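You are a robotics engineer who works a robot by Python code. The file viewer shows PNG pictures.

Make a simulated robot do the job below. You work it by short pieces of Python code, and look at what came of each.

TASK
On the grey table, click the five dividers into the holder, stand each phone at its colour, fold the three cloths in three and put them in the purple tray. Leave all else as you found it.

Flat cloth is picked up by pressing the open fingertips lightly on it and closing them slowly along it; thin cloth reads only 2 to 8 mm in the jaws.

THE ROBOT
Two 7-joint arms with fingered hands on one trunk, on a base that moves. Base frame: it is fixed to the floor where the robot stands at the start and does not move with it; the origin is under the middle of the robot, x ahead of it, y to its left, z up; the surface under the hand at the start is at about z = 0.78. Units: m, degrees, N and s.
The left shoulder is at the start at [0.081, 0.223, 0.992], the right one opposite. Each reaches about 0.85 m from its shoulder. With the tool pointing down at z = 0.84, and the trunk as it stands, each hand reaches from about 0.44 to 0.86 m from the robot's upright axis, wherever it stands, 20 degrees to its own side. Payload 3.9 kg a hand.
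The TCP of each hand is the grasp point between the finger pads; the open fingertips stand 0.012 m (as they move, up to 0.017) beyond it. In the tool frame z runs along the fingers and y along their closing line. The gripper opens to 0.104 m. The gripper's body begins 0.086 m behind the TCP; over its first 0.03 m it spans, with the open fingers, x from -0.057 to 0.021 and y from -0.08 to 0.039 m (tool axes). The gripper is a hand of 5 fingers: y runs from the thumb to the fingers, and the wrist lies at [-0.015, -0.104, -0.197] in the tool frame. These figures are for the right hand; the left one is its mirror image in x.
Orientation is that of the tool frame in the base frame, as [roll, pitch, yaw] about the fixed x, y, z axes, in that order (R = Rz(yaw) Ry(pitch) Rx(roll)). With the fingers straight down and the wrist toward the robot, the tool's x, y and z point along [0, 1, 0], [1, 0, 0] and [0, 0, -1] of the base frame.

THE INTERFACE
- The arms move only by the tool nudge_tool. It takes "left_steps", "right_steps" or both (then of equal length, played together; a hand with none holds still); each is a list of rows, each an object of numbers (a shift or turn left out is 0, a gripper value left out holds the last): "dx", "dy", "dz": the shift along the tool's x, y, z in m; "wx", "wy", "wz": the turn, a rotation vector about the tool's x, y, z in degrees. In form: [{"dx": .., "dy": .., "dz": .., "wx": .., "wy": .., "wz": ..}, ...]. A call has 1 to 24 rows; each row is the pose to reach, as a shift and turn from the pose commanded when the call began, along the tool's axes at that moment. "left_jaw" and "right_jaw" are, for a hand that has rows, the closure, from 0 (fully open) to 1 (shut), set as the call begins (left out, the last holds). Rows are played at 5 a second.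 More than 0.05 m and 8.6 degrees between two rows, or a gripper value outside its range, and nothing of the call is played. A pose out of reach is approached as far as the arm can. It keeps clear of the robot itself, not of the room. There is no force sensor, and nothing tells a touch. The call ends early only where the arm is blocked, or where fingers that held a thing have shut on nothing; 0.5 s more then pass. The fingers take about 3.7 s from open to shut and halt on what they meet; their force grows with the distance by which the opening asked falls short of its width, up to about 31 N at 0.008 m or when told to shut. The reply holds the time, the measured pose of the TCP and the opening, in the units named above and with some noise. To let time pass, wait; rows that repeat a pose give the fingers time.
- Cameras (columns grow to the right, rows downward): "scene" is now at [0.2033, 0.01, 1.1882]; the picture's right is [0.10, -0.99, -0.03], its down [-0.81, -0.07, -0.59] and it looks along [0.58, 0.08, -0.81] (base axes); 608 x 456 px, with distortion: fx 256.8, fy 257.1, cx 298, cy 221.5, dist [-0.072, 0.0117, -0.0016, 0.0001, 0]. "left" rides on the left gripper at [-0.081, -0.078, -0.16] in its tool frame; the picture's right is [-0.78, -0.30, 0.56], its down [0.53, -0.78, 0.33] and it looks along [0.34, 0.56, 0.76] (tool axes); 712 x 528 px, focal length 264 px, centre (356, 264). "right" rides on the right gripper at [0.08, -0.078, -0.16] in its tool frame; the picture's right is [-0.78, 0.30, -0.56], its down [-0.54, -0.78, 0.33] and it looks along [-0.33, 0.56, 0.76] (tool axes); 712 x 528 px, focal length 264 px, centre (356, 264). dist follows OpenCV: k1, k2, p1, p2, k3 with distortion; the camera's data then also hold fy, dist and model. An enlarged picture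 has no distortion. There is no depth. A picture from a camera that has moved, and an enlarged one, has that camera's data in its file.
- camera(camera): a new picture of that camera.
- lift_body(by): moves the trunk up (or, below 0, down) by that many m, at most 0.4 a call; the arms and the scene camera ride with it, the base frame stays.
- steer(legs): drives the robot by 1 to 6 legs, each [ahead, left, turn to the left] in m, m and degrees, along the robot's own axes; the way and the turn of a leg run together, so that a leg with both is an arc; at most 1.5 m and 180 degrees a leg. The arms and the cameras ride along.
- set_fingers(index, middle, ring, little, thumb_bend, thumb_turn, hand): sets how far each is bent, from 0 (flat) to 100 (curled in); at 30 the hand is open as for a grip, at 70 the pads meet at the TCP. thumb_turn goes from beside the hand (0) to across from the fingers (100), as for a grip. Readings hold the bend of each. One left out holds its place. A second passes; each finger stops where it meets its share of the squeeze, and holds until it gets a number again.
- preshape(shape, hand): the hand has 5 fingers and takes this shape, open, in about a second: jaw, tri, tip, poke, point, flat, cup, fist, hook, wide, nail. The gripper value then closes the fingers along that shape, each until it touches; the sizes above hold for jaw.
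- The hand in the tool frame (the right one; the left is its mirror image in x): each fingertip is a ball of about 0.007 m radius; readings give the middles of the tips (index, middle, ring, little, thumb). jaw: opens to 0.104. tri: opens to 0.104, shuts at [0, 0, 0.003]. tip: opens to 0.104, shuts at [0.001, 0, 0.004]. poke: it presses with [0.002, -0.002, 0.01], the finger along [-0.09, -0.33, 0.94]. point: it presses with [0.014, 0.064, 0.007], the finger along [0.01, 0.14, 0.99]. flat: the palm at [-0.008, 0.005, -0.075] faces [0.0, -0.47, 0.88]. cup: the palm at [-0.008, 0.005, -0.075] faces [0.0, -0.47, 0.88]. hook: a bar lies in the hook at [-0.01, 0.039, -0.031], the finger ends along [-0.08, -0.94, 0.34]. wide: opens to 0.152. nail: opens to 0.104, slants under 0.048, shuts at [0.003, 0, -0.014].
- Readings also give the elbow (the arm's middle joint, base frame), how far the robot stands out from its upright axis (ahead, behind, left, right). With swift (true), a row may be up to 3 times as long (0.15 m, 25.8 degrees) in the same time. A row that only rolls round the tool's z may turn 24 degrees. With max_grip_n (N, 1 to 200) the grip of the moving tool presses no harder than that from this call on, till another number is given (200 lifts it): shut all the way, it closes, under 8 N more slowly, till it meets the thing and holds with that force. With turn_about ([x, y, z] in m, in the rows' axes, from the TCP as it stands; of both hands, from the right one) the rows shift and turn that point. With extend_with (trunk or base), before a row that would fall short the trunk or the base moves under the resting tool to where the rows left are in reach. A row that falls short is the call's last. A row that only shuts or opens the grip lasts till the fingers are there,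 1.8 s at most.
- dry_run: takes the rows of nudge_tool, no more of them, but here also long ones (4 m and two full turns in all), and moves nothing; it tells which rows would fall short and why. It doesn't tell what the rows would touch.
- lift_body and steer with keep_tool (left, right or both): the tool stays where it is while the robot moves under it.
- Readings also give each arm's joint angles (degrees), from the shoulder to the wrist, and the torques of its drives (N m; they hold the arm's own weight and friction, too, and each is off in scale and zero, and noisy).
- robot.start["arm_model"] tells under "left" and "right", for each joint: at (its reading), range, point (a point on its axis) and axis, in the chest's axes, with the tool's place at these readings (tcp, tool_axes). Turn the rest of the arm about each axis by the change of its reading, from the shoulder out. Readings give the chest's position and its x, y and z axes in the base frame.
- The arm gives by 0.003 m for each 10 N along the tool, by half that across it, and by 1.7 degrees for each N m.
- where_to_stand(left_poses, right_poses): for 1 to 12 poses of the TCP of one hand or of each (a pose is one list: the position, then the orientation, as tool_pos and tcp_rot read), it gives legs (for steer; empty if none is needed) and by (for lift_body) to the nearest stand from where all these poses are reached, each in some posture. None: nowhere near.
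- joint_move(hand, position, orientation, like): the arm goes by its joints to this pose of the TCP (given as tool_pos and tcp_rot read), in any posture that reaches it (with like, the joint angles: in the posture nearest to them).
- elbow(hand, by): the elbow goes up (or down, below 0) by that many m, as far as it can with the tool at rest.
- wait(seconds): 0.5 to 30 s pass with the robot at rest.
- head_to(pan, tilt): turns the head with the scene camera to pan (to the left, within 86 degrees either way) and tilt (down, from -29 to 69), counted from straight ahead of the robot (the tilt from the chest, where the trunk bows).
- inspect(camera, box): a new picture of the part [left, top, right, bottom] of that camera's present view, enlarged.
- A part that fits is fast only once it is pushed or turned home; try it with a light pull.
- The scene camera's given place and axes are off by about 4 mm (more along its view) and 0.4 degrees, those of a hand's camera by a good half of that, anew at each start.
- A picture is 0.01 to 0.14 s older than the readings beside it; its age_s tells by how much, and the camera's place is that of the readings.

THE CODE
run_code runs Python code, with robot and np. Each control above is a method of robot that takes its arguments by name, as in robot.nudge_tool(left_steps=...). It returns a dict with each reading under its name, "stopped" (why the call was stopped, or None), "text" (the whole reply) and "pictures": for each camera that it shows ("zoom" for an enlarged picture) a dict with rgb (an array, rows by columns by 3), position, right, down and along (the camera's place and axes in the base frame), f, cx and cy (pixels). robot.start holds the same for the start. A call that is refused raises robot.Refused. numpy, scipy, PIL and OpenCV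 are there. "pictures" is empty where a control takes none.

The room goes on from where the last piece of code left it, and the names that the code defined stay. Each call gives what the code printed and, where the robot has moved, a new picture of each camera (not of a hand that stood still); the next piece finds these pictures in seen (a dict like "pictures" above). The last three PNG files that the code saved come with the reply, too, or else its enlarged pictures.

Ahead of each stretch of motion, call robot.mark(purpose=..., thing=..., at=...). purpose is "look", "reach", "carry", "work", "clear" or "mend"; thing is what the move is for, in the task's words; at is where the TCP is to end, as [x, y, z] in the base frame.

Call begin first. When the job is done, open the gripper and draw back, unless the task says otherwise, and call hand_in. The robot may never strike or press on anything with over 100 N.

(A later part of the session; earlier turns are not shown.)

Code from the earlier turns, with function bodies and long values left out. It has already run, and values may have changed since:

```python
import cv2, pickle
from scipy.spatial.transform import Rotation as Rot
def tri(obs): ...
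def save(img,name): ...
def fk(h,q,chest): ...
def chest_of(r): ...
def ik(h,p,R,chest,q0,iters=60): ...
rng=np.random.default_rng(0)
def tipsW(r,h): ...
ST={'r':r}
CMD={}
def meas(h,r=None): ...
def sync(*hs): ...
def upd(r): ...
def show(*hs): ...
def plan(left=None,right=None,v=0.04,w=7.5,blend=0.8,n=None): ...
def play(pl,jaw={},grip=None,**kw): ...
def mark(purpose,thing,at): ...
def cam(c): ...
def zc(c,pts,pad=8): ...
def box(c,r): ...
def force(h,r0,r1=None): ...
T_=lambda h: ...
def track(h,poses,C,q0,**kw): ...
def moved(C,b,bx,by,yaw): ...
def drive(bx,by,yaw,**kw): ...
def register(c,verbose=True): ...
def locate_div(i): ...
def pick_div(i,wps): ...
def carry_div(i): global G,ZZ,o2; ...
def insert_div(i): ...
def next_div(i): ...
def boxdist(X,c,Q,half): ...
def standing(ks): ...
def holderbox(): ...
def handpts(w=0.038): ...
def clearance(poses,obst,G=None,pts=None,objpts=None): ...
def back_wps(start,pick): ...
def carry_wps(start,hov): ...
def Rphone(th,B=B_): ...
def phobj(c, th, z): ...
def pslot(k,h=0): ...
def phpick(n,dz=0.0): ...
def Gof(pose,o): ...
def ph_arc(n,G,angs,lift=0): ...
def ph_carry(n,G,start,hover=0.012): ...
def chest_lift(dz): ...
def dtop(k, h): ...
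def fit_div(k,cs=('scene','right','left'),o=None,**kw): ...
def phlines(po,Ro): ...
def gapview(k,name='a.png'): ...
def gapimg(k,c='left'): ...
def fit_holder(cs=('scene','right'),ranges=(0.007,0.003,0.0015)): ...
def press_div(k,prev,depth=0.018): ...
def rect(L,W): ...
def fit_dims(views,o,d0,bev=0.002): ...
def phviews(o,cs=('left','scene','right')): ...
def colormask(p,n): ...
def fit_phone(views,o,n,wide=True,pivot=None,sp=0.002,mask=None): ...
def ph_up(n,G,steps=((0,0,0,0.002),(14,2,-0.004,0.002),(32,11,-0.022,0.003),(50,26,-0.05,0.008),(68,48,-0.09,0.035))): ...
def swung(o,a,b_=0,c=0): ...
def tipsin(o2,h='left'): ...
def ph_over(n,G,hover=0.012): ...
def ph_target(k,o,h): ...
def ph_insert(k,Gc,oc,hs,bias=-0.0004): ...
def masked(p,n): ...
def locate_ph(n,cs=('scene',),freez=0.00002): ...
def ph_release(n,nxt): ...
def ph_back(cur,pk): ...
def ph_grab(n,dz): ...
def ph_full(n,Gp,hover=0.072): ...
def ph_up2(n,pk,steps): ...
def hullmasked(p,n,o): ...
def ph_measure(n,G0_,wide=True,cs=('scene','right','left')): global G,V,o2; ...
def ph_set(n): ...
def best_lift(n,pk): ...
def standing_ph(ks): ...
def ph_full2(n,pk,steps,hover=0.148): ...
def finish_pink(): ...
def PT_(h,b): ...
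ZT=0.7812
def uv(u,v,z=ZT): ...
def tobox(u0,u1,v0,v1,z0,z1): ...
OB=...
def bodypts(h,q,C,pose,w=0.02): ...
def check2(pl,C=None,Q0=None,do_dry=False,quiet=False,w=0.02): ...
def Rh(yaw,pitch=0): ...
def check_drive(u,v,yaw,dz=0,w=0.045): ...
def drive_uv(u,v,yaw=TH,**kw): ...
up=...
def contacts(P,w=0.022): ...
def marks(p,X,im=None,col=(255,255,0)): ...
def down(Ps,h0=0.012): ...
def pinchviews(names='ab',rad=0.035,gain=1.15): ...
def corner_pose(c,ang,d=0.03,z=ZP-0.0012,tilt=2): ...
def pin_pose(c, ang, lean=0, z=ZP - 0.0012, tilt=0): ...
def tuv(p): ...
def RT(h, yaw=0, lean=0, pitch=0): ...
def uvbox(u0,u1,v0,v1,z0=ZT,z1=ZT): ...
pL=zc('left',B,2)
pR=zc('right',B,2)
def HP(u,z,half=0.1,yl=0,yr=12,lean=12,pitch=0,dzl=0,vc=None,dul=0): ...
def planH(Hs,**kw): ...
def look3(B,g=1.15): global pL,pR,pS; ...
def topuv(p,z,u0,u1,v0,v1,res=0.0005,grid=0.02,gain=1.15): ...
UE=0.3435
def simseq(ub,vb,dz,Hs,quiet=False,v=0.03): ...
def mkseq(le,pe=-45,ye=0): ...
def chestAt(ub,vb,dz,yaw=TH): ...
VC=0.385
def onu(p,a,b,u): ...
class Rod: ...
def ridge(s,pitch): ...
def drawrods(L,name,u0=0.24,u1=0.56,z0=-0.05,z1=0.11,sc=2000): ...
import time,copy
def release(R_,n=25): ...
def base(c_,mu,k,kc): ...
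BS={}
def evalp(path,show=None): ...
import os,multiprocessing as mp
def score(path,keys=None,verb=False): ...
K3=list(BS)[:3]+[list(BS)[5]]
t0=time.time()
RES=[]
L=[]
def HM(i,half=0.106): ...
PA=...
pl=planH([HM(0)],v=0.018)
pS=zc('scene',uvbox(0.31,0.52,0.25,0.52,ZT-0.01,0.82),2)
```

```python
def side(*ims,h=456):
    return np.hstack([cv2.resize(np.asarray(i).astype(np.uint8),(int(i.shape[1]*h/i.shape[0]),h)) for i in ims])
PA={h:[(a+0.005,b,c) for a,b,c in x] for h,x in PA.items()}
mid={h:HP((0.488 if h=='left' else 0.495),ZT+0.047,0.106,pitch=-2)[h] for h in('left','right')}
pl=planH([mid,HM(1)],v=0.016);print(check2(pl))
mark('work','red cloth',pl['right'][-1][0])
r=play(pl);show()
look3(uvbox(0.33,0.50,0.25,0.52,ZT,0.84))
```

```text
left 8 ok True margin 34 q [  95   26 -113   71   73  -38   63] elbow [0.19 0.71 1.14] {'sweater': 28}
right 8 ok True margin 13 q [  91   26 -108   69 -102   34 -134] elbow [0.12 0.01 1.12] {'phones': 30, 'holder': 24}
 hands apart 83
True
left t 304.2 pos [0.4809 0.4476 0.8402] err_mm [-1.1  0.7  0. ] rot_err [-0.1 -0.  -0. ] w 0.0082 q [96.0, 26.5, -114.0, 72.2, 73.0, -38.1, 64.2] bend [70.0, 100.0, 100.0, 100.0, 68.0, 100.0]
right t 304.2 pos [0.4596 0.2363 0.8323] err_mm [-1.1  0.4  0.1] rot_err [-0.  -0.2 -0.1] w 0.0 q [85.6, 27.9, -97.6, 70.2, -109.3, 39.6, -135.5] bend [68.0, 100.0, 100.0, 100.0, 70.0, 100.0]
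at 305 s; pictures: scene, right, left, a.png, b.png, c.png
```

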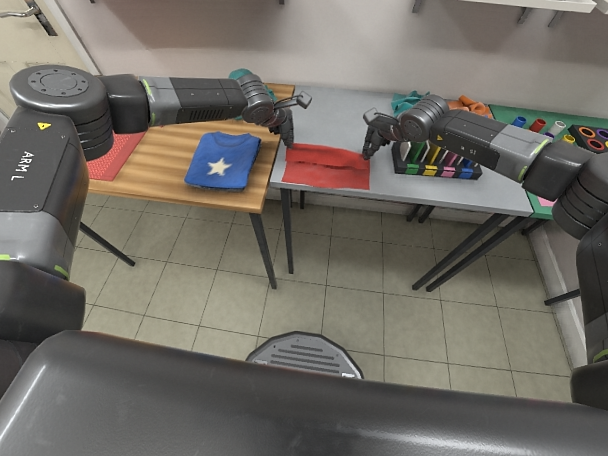

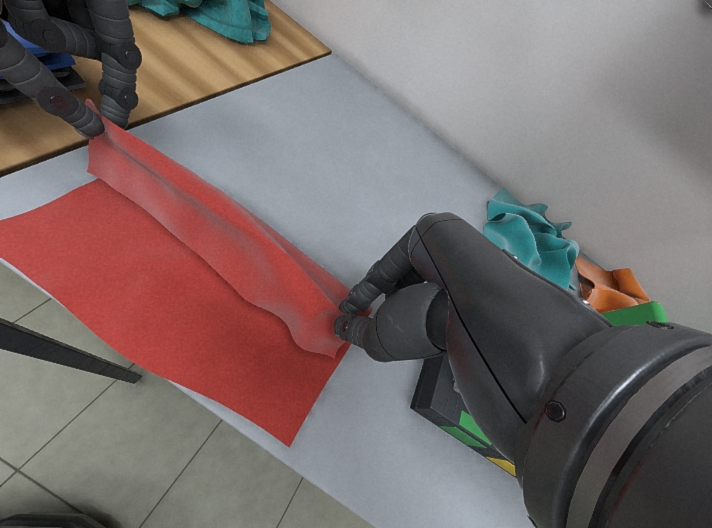

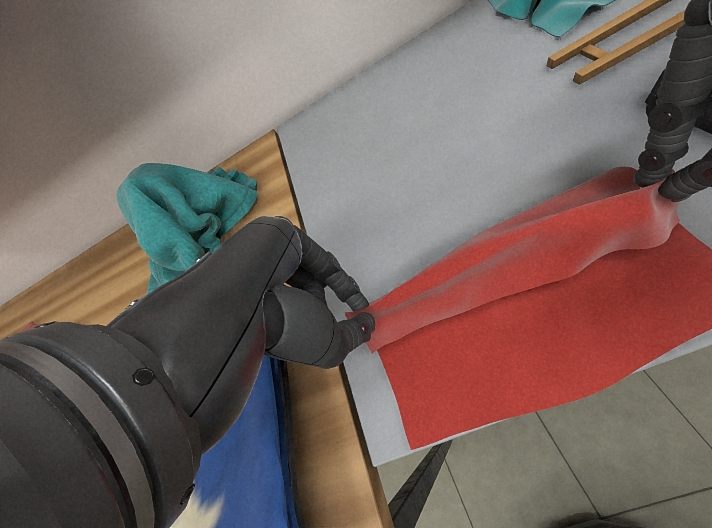

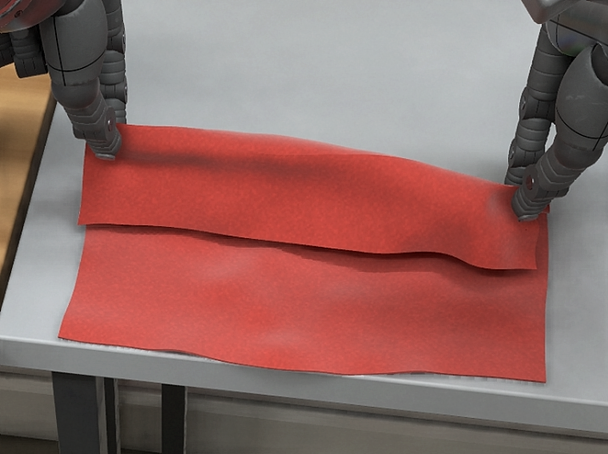

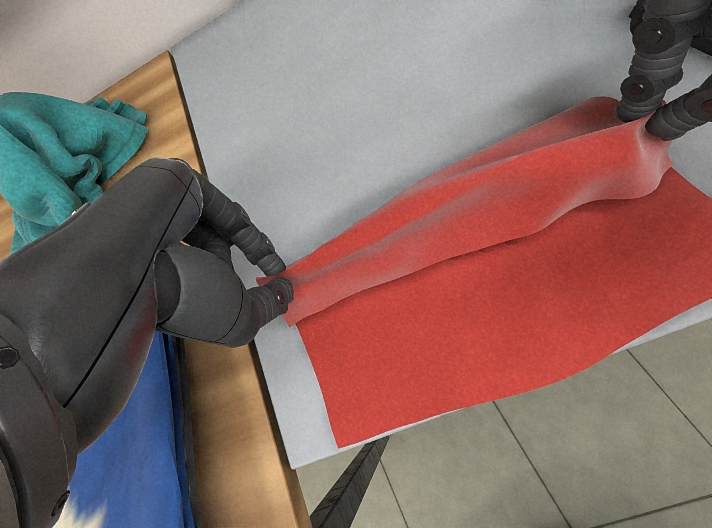

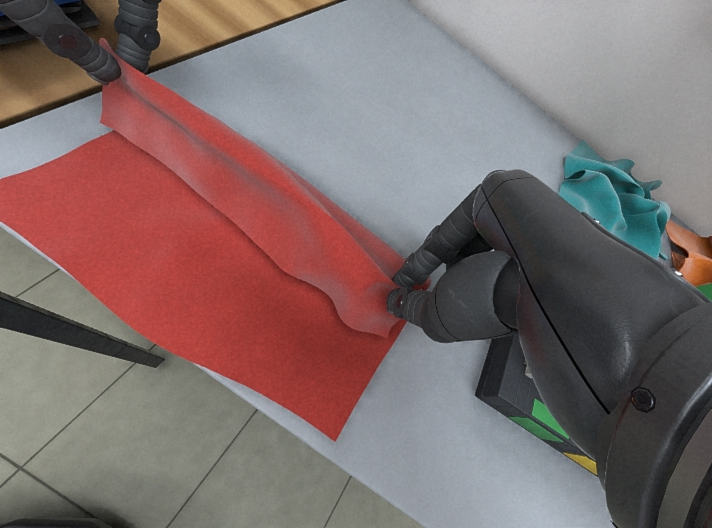

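```python
for n,o in dict(TL=[(pS,78,224),(pL,290,327),(pR,100,123)],TR=[(pS,537,268),(pR,387,337)],BL=[(pS,58,337),(pL,338,447)],BR=[(pS,546,382),(pR,335,440)]).items():
    X,e=tri(o);print(n,tuv(X),e)
def epi(p1,px,p2,curve):
    best=min(((sum(tri([(p1,*px),(p2,*q)])[1]),tuple(q)) for a,b in zip(curve[:-1],curve[1:]) for q in np.linspace(a,b,25)));return tuv(tri([(p1,*px),(p2,*best[1])])[0]),best[0]
cR=np.array([(100,123),(140,150),(185,185),(235,228),(285,270),(325,292),(345,322),(387,337)])
for px in((180,228),(300,243),(400,254),(480,267)): print(epi(pS,px,pR,cR))
```

```text
TL [0.4198 0.5057 0.7894] [0.0007, 0.0009, 0.0003]
TR [0.4157 0.2655 0.7949] [0.0003, 0.0003]
BL [0.3463 0.504  0.7826] [0.0005, 0.0005]
BR [0.3521 0.2581 0.7811] [0.0003, 0.0003]
(array([0.4185, 0.4512, 0.7951]), 0.0004)
(array([0.4134, 0.3877, 0.7982]), 0.0)
(array([0.4118, 0.336 , 0.7991]), 0.0)
(array([0.4053, 0.2955, 0.8021]), 0.0)
at 305 s; pictures: none, as the robot has not moved
```

```python
PA={'left':[(0.449,0.054,2),(0.465,0.041,0),(0.470,0.024,-8)],'right':[(0.447,0.043,2),(0.461,0.033,0),(0.465,0.023,-8)]}
pl=planH([HM(0),HM(1),HM(2)],v=0.012);print(check2(pl))
mark('work','red cloth',pl['right'][-1][0])
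r=play(pl);show()
look3(uvbox(0.33,0.52,0.25,0.52,ZT,0.81))
```

```text
left 6 ok True margin 31 q [  89   23 -115   65   53  -28   78] elbow [0.19 0.7  1.11] {'sweater': 25}
right 6 ok True margin 30 q [  80   25  -99   63 -123   28 -129] elbow [0.11 0.02 1.06] {'phones': 39, 'holder': 19}
 hands apart 83
True
left t 306.5 pos [0.5137 0.4444 0.8003] err_mm [-1.2  0.7  0.1] rot_err [-0.1  0.1  0.1] w 0.0082 q [89.6, 23.9, -115.1, 66.7, 51.6, -29.0, 79.2] bend [70.0, 100.0, 100.0, 100.0, 68.0, 100.0]
right t 306.5 pos [0.492  0.2332 0.7996] err_mm [-0.6  0.3  0.4] rot_err [0.1 0.2 0.2] w 0.0 q [80.3, 25.5, -97.8, 64.6, -123.9, 28.6, -129.0] bend [68.0, 100.0, 100.0, 100.0, 70.0, 100.0]
at 307 s; pictures: scene, right, left, a.png, b.png, c.png
```

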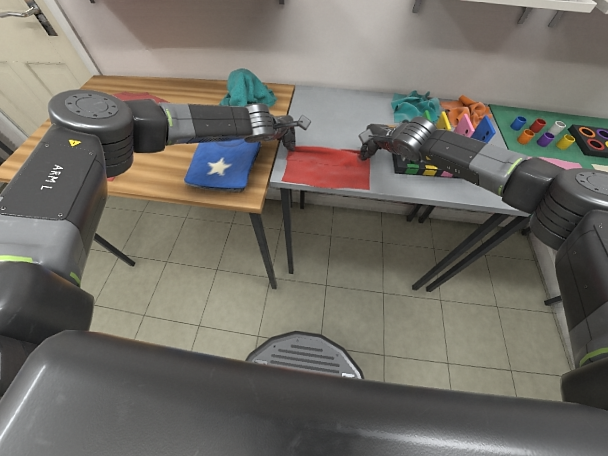

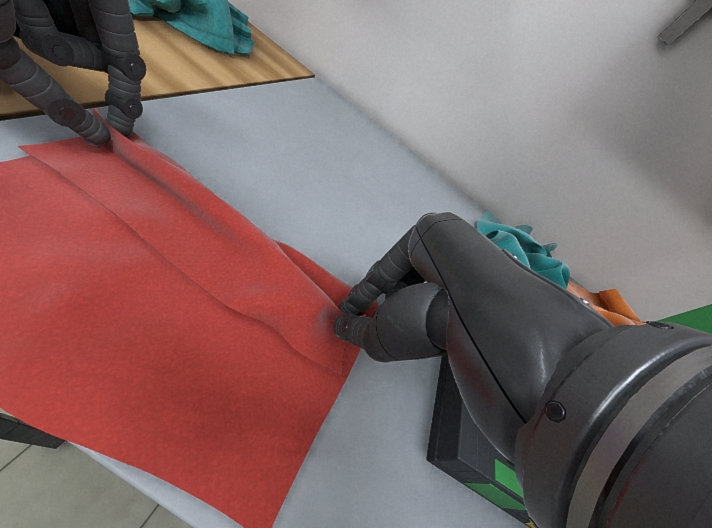

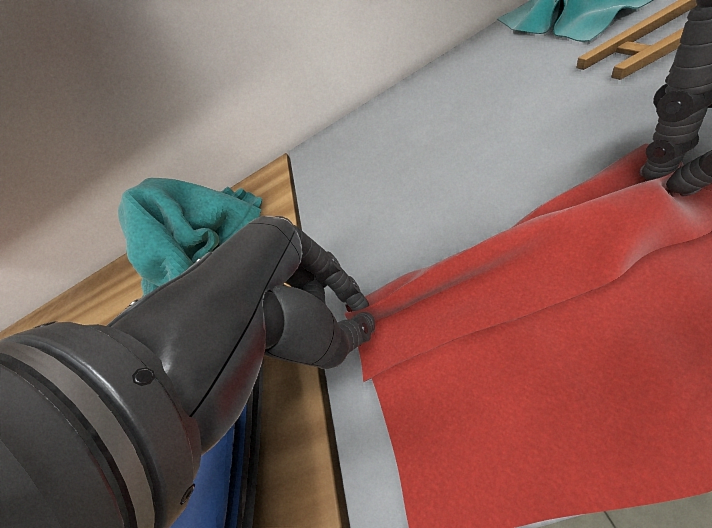

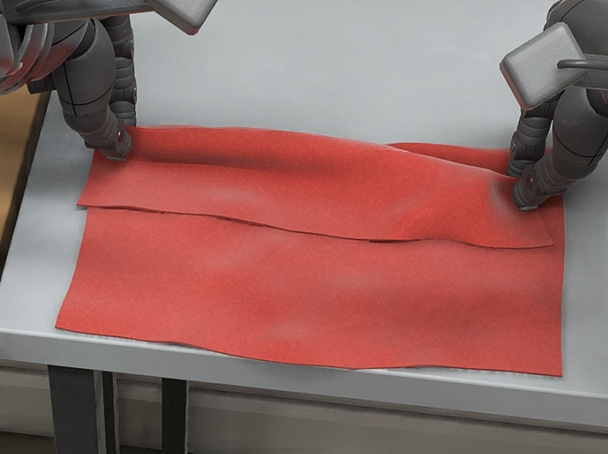

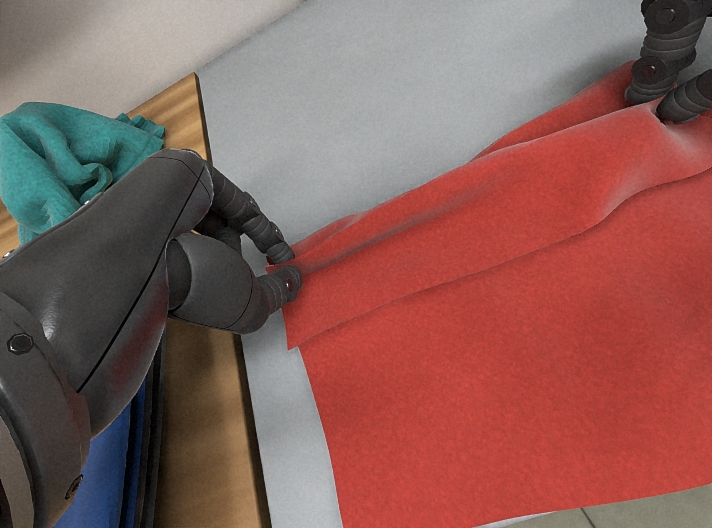

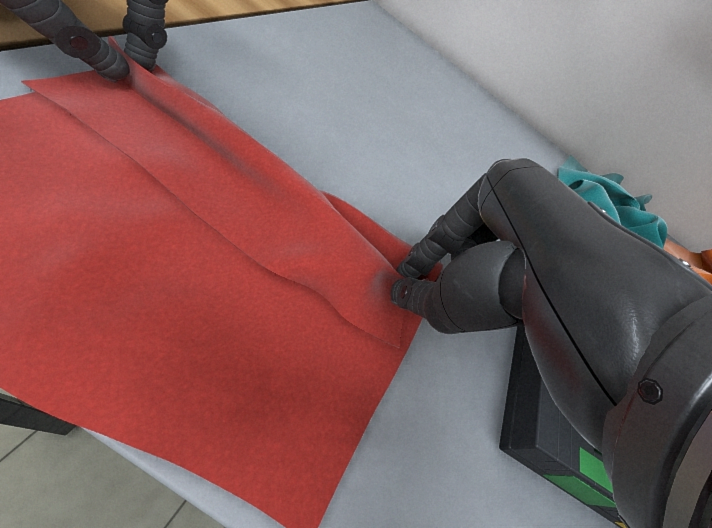

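```python
save(np.hstack([topuv(p,ZT+0.003,0.32,0.53,0.23,0.54,0.00066) for p in(pS,cam('left'),cam('right'))]),'a.png')
for h in('left','right'): print(h,[tuv(x) for x in tipsW(ST['r'],h)[[0,4]]])
```

```text
left [array([0.4763, 0.4894, 0.7989]), array([0.4606, 0.4906, 0.7975])]
right [array([0.4714, 0.2828, 0.7967]), array([0.4581, 0.2775, 0.7939])]
at 307 s; pictures: a.png
```

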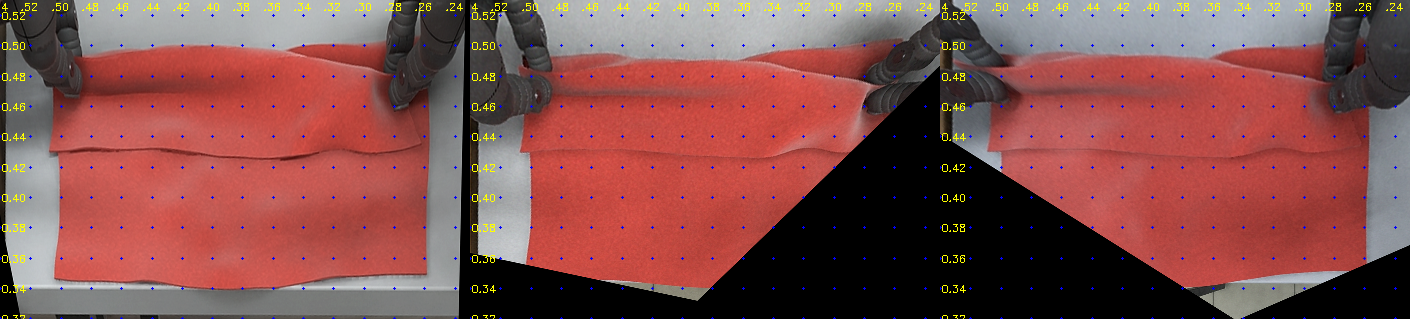

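```python
r0=ST['r']
def H2(ul,ur,zl,zr,**k): return {'left':HP(ul,zl,**k)['left'],'right':HP(ur,zr,**k)['right']}
a=H2(0.471,0.469,0.7935,0.7947,half=0.106,vc=VC-0.003,pitch=-2);b_=H2(0.448,0.440,0.7935,0.7947,half=0.106,vc=VC-0.003,pitch=-2)
pl=planH([a],v=0.005);old=dict(CMD);CMD.update(a);p2=planH([b_],v=0.009);CMD.update(old)
for h in pl: pl[h]=pl[h]+p2[h]
print(check2(pl))
mark('work','red cloth',pl['right'][-1][0])
r=play(pl);show();print(force('left',r0),force('right',r0))
look3(uvbox(0.31,0.50,0.25,0.52,ZT,0.81))
save(np.hstack([topuv(p,ZT+0.003,0.30,0.52,0.23,0.54,0.00066) for p in(pS,cam('left'),cam('right'))]),'b.png')
```

```text
left 7 ok True margin 28 q [  92   23 -119   67   64  -30   72] elbow [0.19 0.69 1.12] {'wood': 34, 'sweater': 26}
right 7 ok True margin 29 q [  82   27 -101   68 -116   32 -131] elbow [0.11 0.01 1.07] {'phones': 34, 'holder': 15}
 hands apart 83
True
left t 308.2 pos [0.492  0.443  0.7939] err_mm [-0.7  0.2  0.4] rot_err [-0.  -0.1  0.1] w 0.0082 q [92.2, 23.4, -118.7, 68.4, 62.6, -30.5, 74.1] bend [70.0, 100.0, 100.0, 100.0, 68.0, 100.0]
right t 308.2 pos [0.4635 0.2333 0.796 ] err_mm [-0.9  0.7  1.3] rot_err [-0.1 -0.3  0.1] w 0.0 q [82.9, 27.6, -101.1, 69.4, -117.7, 32.1, -129.2] bend [68.0, 100.0, 100.0, 100.0, 70.0, 100.0]
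[-0.7  0.5 -0.2] [ 0.9  0.6 -1.6]
at 309 s; pictures: scene, right, left, a.png, c.png, b.png
```

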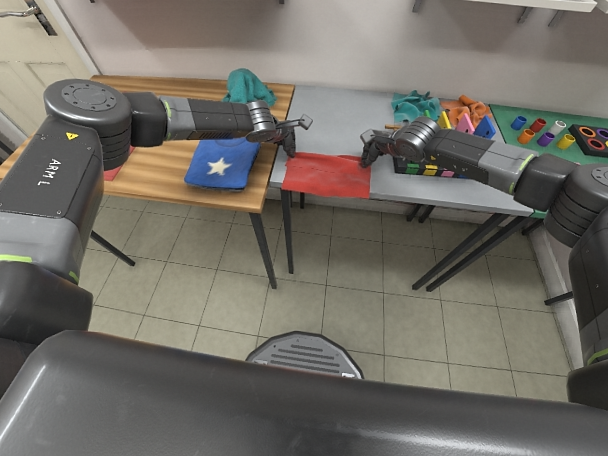

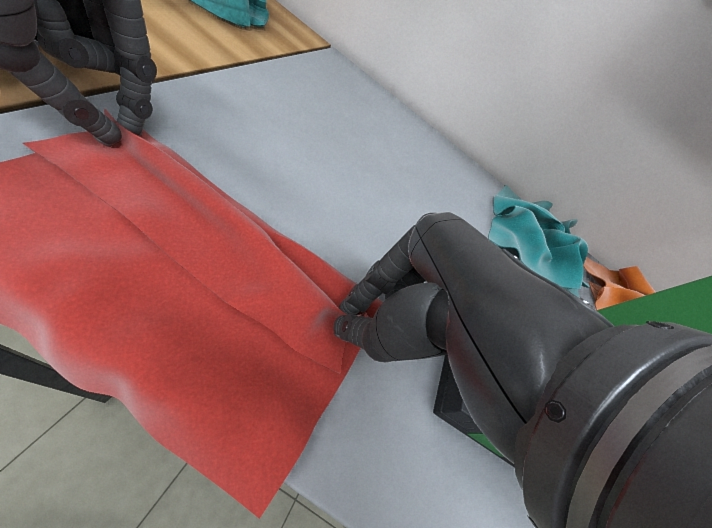

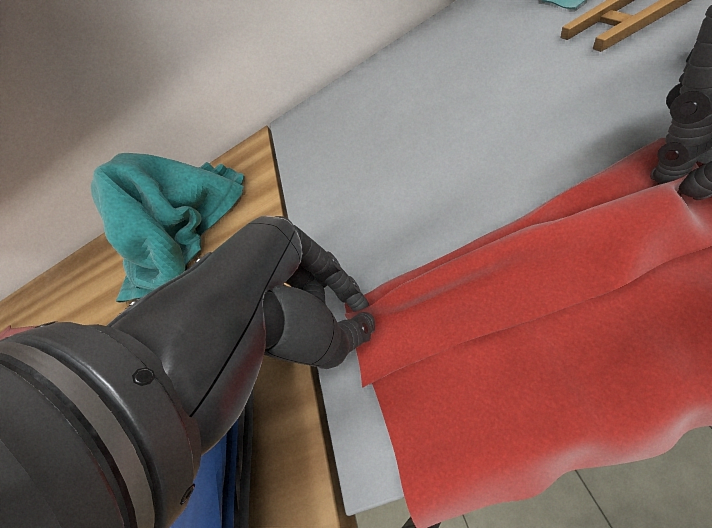

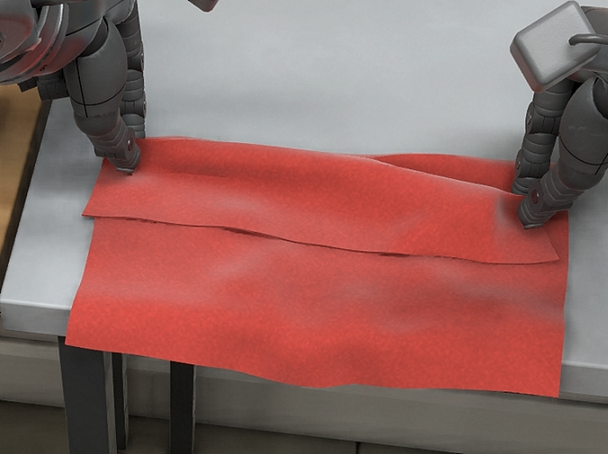

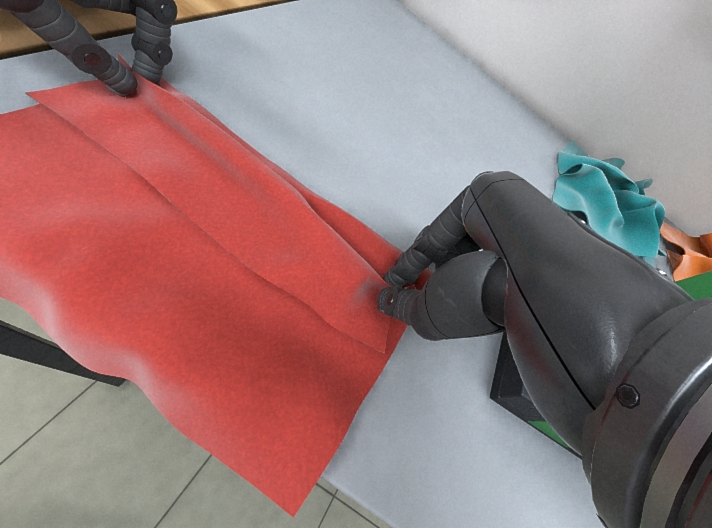

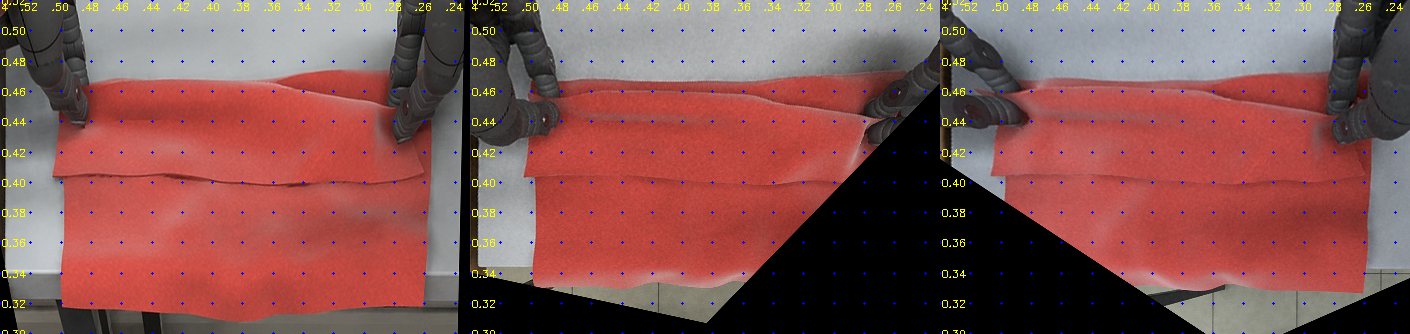

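```python
C=chest_of(ST['r']);r=ST['r']
def solve_path(h,Ps,q0,C=None):
    C=C or chest_of(ST['r']);return track(h,Ps,C,q0)[-1][0]
EA=HP(0.275,0.86,0.10,0,0,6,-38,vc=0.378)
qL=solve_path('left',plan(left=[up(CMD['left'],0.06),EA['left']])['left'],r['left_joint angles']);print(np.round(qL))
qT,ok=ik('right',*EA['right'],C,qL,80);print(np.round(qT),ok)
for st in((0.44,0.27,0.87),(0.36,0.24,0.90),(0.33,0.2,0.93),(0.30,0.22,0.90)):
    PS=(uv(*st),RT('right',8,10,-10))
    q0=solve_path('right',plan(right=[up(CMD['right'],0.06),PS])['right'],r['right_joint angles'])
    d={};tc=[];BL=bodypts('left',qL,C,EA['left']);mm=1
    for s in np.linspace(0,1,40):
        q=q0*(1-s)+qT*s;p,R,_,_=fk('right',q,C);X=bodypts('right',q,C,(p,R));X=np.r_[X,[[*p,0.03]]];tc.append(tuv(p))
        for k,b_ in OB.items(): d[k]=min(d.get(k,1),(boxdist(X[:,:3],*b_)-X[:,3]).min())
        mm=min(mm,(np.linalg.norm(X[:,None,:3]-BL[None,:,:3],axis=2)-X[:,None,3]-BL[None,:,3]).min())
    tc=np.array(tc);print(st,np.round(q0),{k:round(v*1e3) for k,v in d.items() if v<0.1},'left',round(mm*1e3),tc.min(0),tc.max(0))
```

```text
[  85.   38. -121.  124.  -15.  -84.  119.]
[  85.   36. -121.  124.  -15.  -85.  119.] True
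(0.44, 0.27, 0.87) [  89.   32. -100.   81. -132.   40. -114.] {'phones': 45, 'holder': 45, 'table': 59} left 12 [0.2749 0.27   0.86  ] [0.44   0.4362 0.9917]
(0.36, 0.24, 0.9) [  92.   46. -100.  104. -137.   48. -106.] {'phones': 60, 'holder': 60, 'table': 79} left 13 [0.2527 0.24   0.86  ] [0.36   0.4217 1.0053]
(0.33, 0.2, 0.93) [  95.   55.  -99.  112. -133.   49. -110.] {'phones': 86, 'holder': 83, 'table': 79} left 14 [0.2416 0.2    0.86  ] [0.33   0.3959 1.0244]
(0.3, 0.22, 0.9) [  85.   55.  -93.  118. -142.   54. -105.] {'table': 79} left 14 [0.1995 0.22   0.86  ] [0.3    0.4141 1.0123]
at 309 s; pictures: none, as the robot has not moved
```

```python
EA=HP(0.275,0.86,0.102,0,0,13,-38,vc=0.378)
qL=solve_path('left',plan(left=[up(CMD['left'],0.06),EA['left']])['left'],r['left_joint angles'])
qT,ok=ik('right',*EA['right'],C,qL,80);print(np.round(qT),ok)
for lw in(EA['left'],(uv(0.29,0.51,0.86),RT('left',0,16,-35)),(uv(0.42,0.49,0.86),RT('left',0,12,-10))):
  qLw=solve_path('left',plan(left=[up(CMD['left'],0.06),lw])['left'],r['left_joint angles']);BL=bodypts('left',qLw,C,lw)
  for st in((0.40,0.26,0.88),(0.34,0.235,0.89)):
    PS=(uv(*st),RT('right',8,10,-10))
    q0=solve_path('right',plan(right=[up(CMD['right'],0.06),PS])['right'],r['right_joint angles'])
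    d={};mm=[]
    for s in np.linspace(0,1,40):
        q=q0*(1-s)+qT*s;p,R,_,_=fk('right',q,C);X=bodypts('right',q,C,(p,R));X=np.r_[X,[[*p,0.03]]]
        for k,b_ in OB.items(): d[k]=min(d.get(k,1),(boxdist(X[:,:3],*b_)-X[:,3]).min())
        mm.append((np.linalg.norm(X[:,None,:3]-BL[None,:,:3],axis=2)-X[:,None,3]-BL[None,:,3]).min())
    print(np.round(tuv(lw[0]),2),st,{k:round(v*1e3) for k,v in d.items() if v<0.1},'left',np.round(np.array(mm[::4]+mm[-1:])*1e3))
```

```text
[  80.   43. -116.  124.  -21.  -75.  120.] True
[0.28 0.48 0.86] (0.4, 0.26, 0.88) {'phones': 47, 'holder': 50, 'table': 66} left [174. 133.  69.  44.  53.  66.  71.  87.  93.  63.  62.]
[0.28 0.48 0.86] (0.34, 0.235, 0.89) {'phones': 75, 'holder': 69, 'table': 78} left [167. 137.  82.  51.  50.  57.  74.  84.  93.  65.  62.]
[0.29 0.51 0.86] (0.4, 0.26, 0.88) {'phones': 47, 'holder': 50, 'table': 66} left [194. 156.  95.  72.  75.  91. 102. 112. 133. 106. 103.]
[0.29 0.51 0.86] (0.34, 0.235, 0.89) {'phones': 75, 'holder': 69, 'table': 78} left [185. 168. 117.  87.  80.  74.  93.  99. 126. 108. 103.]
[0.42 0.49 0.86] (0.4, 0.26, 0.88) {'phones': 47, 'holder': 50, 'table': 66} left [ 91. 102.  73.  31.   6.   4.  26.  59.  81. 125. 165.]
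[0.42 0.49 0.86] (0.34, 0.235, 0.89) {'phones': 75, 'holder': 69, 'table': 78} left [136. 132.  85.  52.  30.  19.  27.  55.  81. 124. 165.]
at 309 s; pictures: none, as the robot has not moved
```

```python
PS=(uv(0.37,0.245,0.885),RT('right',8,10,-10))
pl={h:[up(CMD[h],d) for d in(0.002,0.003,0.004,0.008)] for h in CMD}
old=dict(CMD)
for h in pl: CMD[h]=pl[h][-1]
p2=plan(left=[up(CMD['left'],0.045),(uv(0.36,0.485,0.865),RT('left',0,13,-20)),EA['left']],right=[up(CMD['right'],0.045),PS],v=0.03);CMD.update(old)
for h in pl: pl[h]=pl[h]+p2[h]
print(check2(pl,do_dry=True))
mark('clear','red cloth',PS[0])
r=play(pl,jaw={'left':0.72,'right':0.72});show()
look3(uvbox(0.31,0.50,0.25,0.52,ZT,0.80))
```

```text
left 13 ok True margin 20 q [  80   44 -116  124  -22  -74  120] elbow [0.13 0.8  1.07] {'wood': 36, 'sweater': 28}
right 13 ok True margin 25 q [  89   44  -99  101 -139   47 -106] elbow [ 0.06 -0.07  1.11] {'phones': 38, 'holder': 16}
 hands apart 83
dry 13 rows: every row is in reach
left fingertips at the last pose, as now bent (base frame): [[0.326, 0.448, 0.862], [0.285, 0.476, 0.903], [0.284, 0.494, 0.902], [0.283, 0.507, 0.904], [0.314, 0.451, 0.854]]
right fingertips at the last pose, as now bent (base frame): [[0.395, 0.211, 0.883], [0.377, 0.19, 0.941], [0.375, 0.173, 0.945], [0.375, 0.161, 0.948], [0.382, 0.209, 0.88]]
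True
left t 311.7 pos [0.3182 0.4512 0.8606] err_mm [-1.5 -0.2  0.6] rot_err [-0.1  0.4  0. ] w 0.0318 q [79.1, 44.7, -115.3, 125.0, -21.7, -73.9, 119.5] bend [58.0, 93.0, 95.0, 96.0, 58.0, 100.0]
right t 311.7 pos [0.3905 0.2086 0.8859] err_mm [-1.3  0.2  0.9] rot_err [0.2 0.  0.1] w 0.0312 q [88.6, 44.2, -97.9, 102.0, -138.9, 47.4, -106.7] bend [58.0, 93.0, 95.0, 96.0, 58.0, 100.0]
at 312 s; pictures: scene, right, left, a.png, b.png, c.png
```

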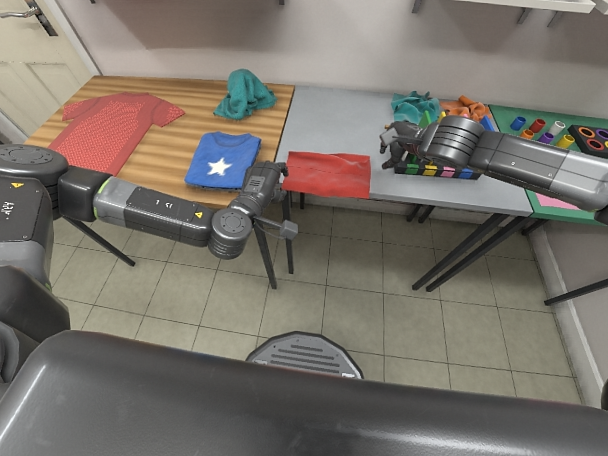

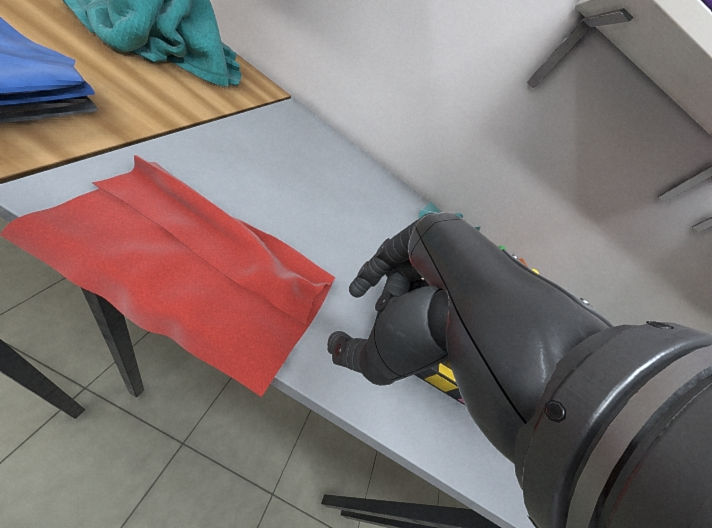

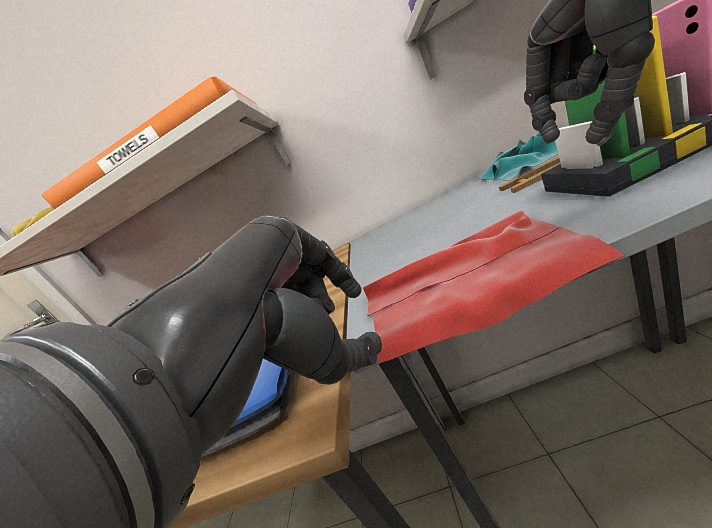

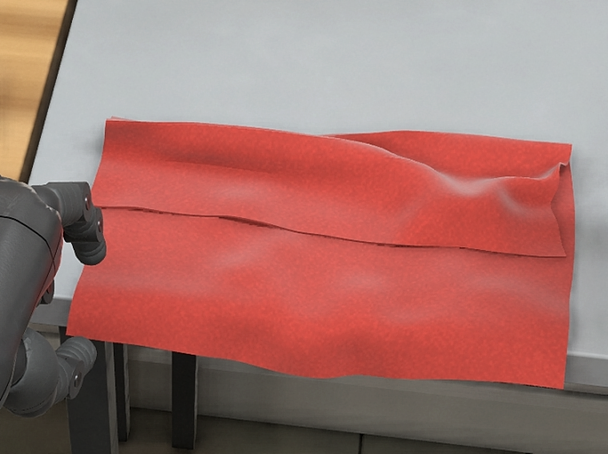

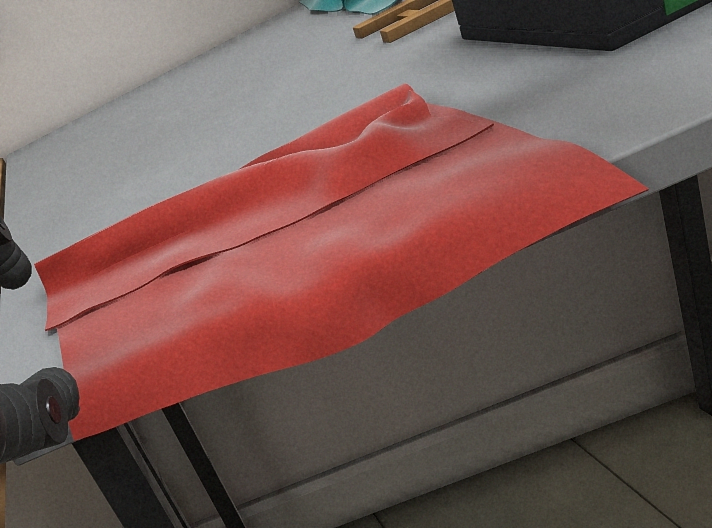

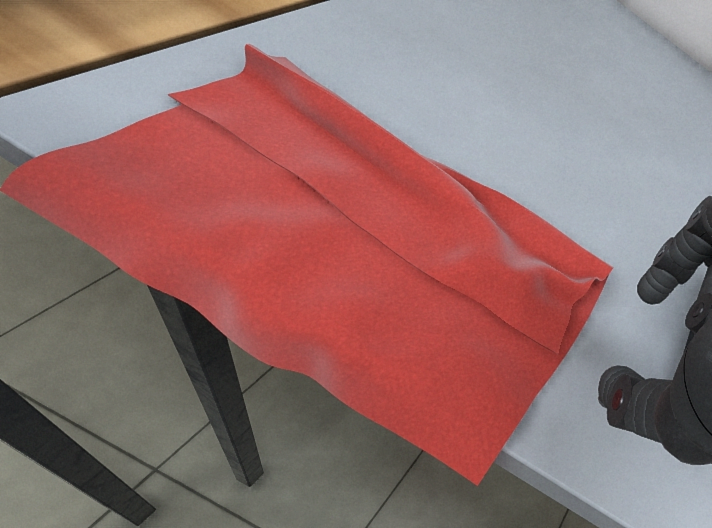

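```python
for n,o in dict(ridgeL=[(pS,106,121),(pL,35,264),(pR,247,45)],ridgeR=[(pS,560,165),(pR,601,279)],loopR=[(pS,572,144),(pL,408,84),(pR,612,267)],TL=[(pL,46,330),(pR,168,95)],TR=[(pS,566,257),(pL,494,124),(pR,557,354)],BL=[(pS,66,334),(pL,74,441),(pR,0,191)],BR=[(pS,564,389),(pL,648,190),(pR,479,485)]).items():
    X,e=tri(o);print(n,tuv(X),e)
cL=np.array([(74,441),(160,408),(240,381),(320,360),(360,344),(385,326),(440,295),(480,273),(530,246),(648,190)])
for px in((110,341),(190,353),(300,377),(400,378),(480,382),(530,385)): print(epi(pS,px,pL,cL))
cR=np.array([(247,45),(300,78),(370,122),(430,158),(470,190),(495,225),(520,250),(570,278),(601,279)])
for px in((200,124),(300,134),(400,157),(470,179)): print('ridge',epi(pS,px,pR,cR))
```

```text
ridgeL [0.4435 0.4988 0.8053] [0.0004, 0.0006, 0.0004]
ridgeR [0.4719 0.2601 0.778 ] [0.0008, 0.0008]
loopR [0.4704 0.2578 0.7943] [0.0008, 0.0022, 0.0015]
TL [0.4026 0.5042 0.7849] [0.0006, 0.0006]
TR [0.4002 0.2592 0.7849] [0.0004, 0.0008, 0.0004]
BL [0.3285 0.5019 0.7702] [0.0006, 0.0005, 0.0002]
BR [0.3256 0.2579 0.7737] [0.0004, 0.0006, 0.0003]
(array([0.3307, 0.4801, 0.7667]), 0.0002)
(array([0.3315, 0.44  , 0.763 ]), 0.0002)
(array([0.3287, 0.3844, 0.7572]), 0.0002)
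(array([0.3305, 0.3355, 0.7626]), 0.0)
(array([0.3299, 0.2973, 0.7674]), 0.0004)
(array([0.3313, 0.2732, 0.7674]), 0.0004)
ridge (array([0.4422, 0.4501, 0.8105]), 0.0)
ridge (array([0.4612, 0.3992, 0.7927]), 0.0002)
ridge (array([0.4537, 0.346 , 0.7904]), 0.0002)
ridge (array([0.4459, 0.3091, 0.7875]), 0.0004)
at 312 s; pictures: none, as the robot has not moved
```

```python
r=ST['r'];C=chest_of(r)
qT,ok=ik('right',*EA['right'],C,r['left_joint angles'],80);print(np.round(qT),ok)
rpy=Rot.from_matrix(EA['right'][1]).as_euler('xyz',degrees=True)
mark('reach','red cloth',EA['right'][0])
r=upd(robot.joint_move(hand='right',position=[float(x) for x in EA['right'][0]],orientation=[float(x) for x in rpy],like=[float(x) for x in qT]));print(r['stopped'],r['text'][:300]);sync('right');show()
```

```text
[  79.   43. -115.  124.  -21.  -74.  119.] True
None t: 316.5
left_tool_pos: [0.318, 0.452, 0.8605]
left_tcp_rot: [141.2, 10.3, 76.4]
left_gripper_width: 0.0318
left_shape: tip
left_bend: [58.0, 93.0, 95.0, 96.0, 58.0, 100.0]
left_fingertips: [[0.0003, 0.022, 0.0037], [0.0092, -0.004, -0.0471], [0.0252, -0.007, -0.0556], [0.0366, -0.0079, -0.0617], [0
left t 316.5 pos [0.318  0.452  0.8605] err_mm [-1.7  0.6  0.5] rot_err [-0.1 -0.1  0. ] w 0.0318 q [78.9, 44.8, -115.4, 124.9, -22.3, -73.9, 119.6] bend [58.0, 93.0, 95.0, 96.0, 58.0, 100.0]
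right t 316.5 pos [0.2999 0.2481 0.8599] err_mm [0. 0. 0.] rot_err [0. 0. 0.] w 0.0312 q [73.6, 45.3, -108.6, 124.5, -22.0, -72.5, 114.9] bend [58.0, 93.0, 95.0, 96.0, 58.0, 100.0]
at 316 s; pictures: scene, right
```

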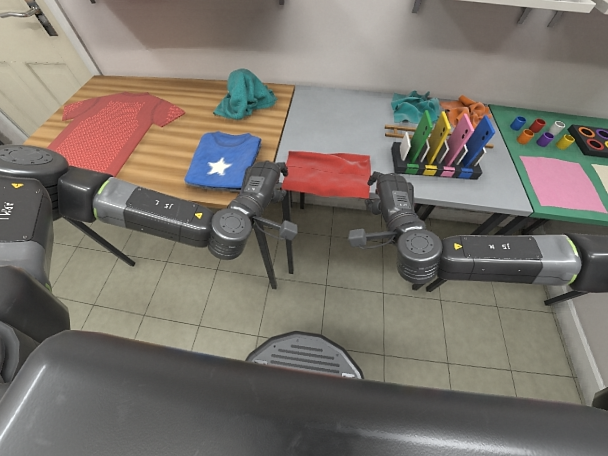

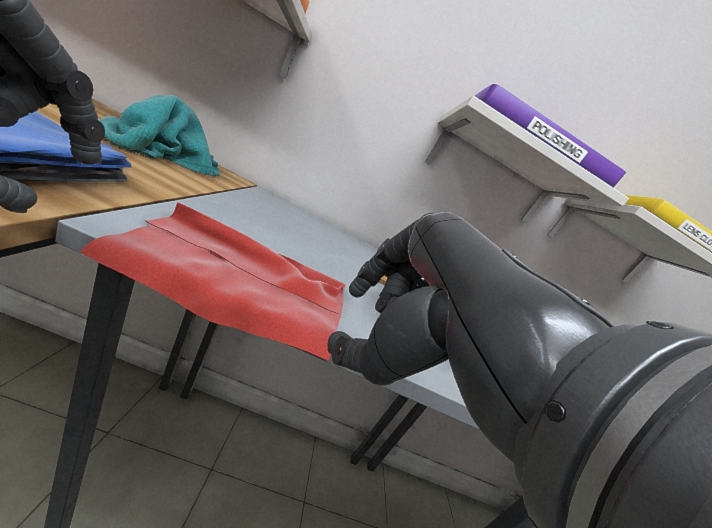

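```python
LE={'left':8,'right':16}
def wj(j): return 0.0085+0.052*(1-j)
def EP(u,z,j,vl,vr,pitch=-45,du={},dz={}):
    H={}
    for h,v_ in(('left',vl),('right',vr)):
        R=RT(h,0,LE[h],pitch);H[h]=(uv(u+du.get(h,0),v_,ZT+z+dz.get(h,0))-R@[0,-wj(j),0.003],R)
    return H
VL,VR=0.489,0.271
pl=planH([EP(0.295,-0.005,0.58,VL,VR),EP(0.308,-0.029,0.58,VL,VR),EP(0.334,-0.029,0.58,VL,VR)],v=0.02)
print(check2(pl,do_dry=True))
```

```text
left 8 ok True margin 22 q [  70   34 -116   96  -34  -69  130] elbow [0.14 0.75 1.02] {'wood': 21, 'sweater': 19}
right 8 ok True margin 22 q [  65   37 -109   95  -42  -60  134] elbow [ 0.05 -0.04  1.  ] {}
 hands apart 64
dry 8 rows: every row is in reach
left fingertips at the last pose, as now bent (base frame): [[0.416, 0.451, 0.789], [0.365, 0.472, 0.805], [0.36, 0.49, 0.807], [0.357, 0.502, 0.81], [0.384, 0.454, 0.757]]
right fingertips at the last pose, as now bent (base frame): [[0.397, 0.234, 0.789], [0.343, 0.217, 0.803], [0.336, 0.2, 0.804], [0.333, 0.188, 0.805], [0.365, 0.237, 0.759]]
True
at 316 s; pictures: scene
```

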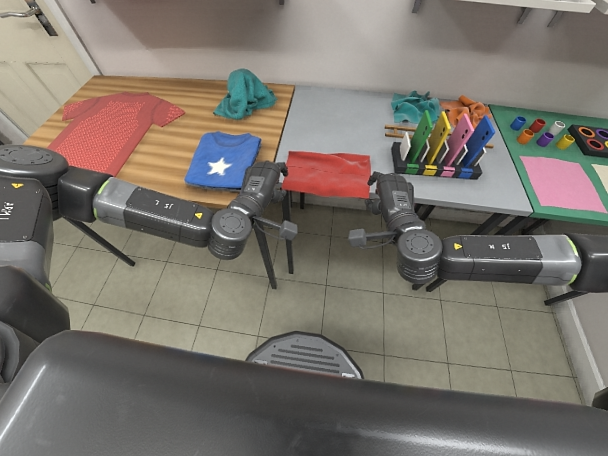

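```python
mark('reach','red cloth',pl['right'][-1][0])
r=play(pl,jaw={'left':0.58,'right':0.58});show()
for h in('left','right'): print(h,[tuv(x)-[0,0,ZT] for x in tipsW(r,h)[[0,4]]])
def pv(rad=0.035,g=1.3):
    for h,f in(('left','a'),('right','b')):
        c=meas(h)[0];save(side(*[np.clip(zc(k,box(c,rad),2)['rgb']*g,0,255) for k in(h,'scene')]),f+'.png')
pv(0.03)
```

```text
left t 319.0 pos [0.398  0.4533 0.7754] err_mm [-0.6  0.  -0.4] rot_err [-0.1  0.3 -0.2] w 0.0445 q [70.2, 34.1, -116.3, 97.1, -33.8, -69.3, 129.5] bend [53.0, 93.0, 95.0, 96.0, 53.0, 100.0]
right t 319.0 pos [0.3779 0.2349 0.7762] err_mm [ 0.2 -0.2  0.5] rot_err [-0.1 -0.2  0.1] w 0.0442 q [65.4, 37.2, -109.9, 95.5, -42.5, -60.2, 134.6] bend [53.0, 93.0, 95.0, 96.0, 54.0, 100.0]
left [array([0.3762, 0.4892, 0.0115]), array([ 0.3344,  0.4881, -0.0274])]
right [array([0.3774, 0.2707, 0.0126]), array([ 0.3342,  0.2708, -0.0277])]
at 319 s; pictures: scene, right, left, a.png, b.png
```

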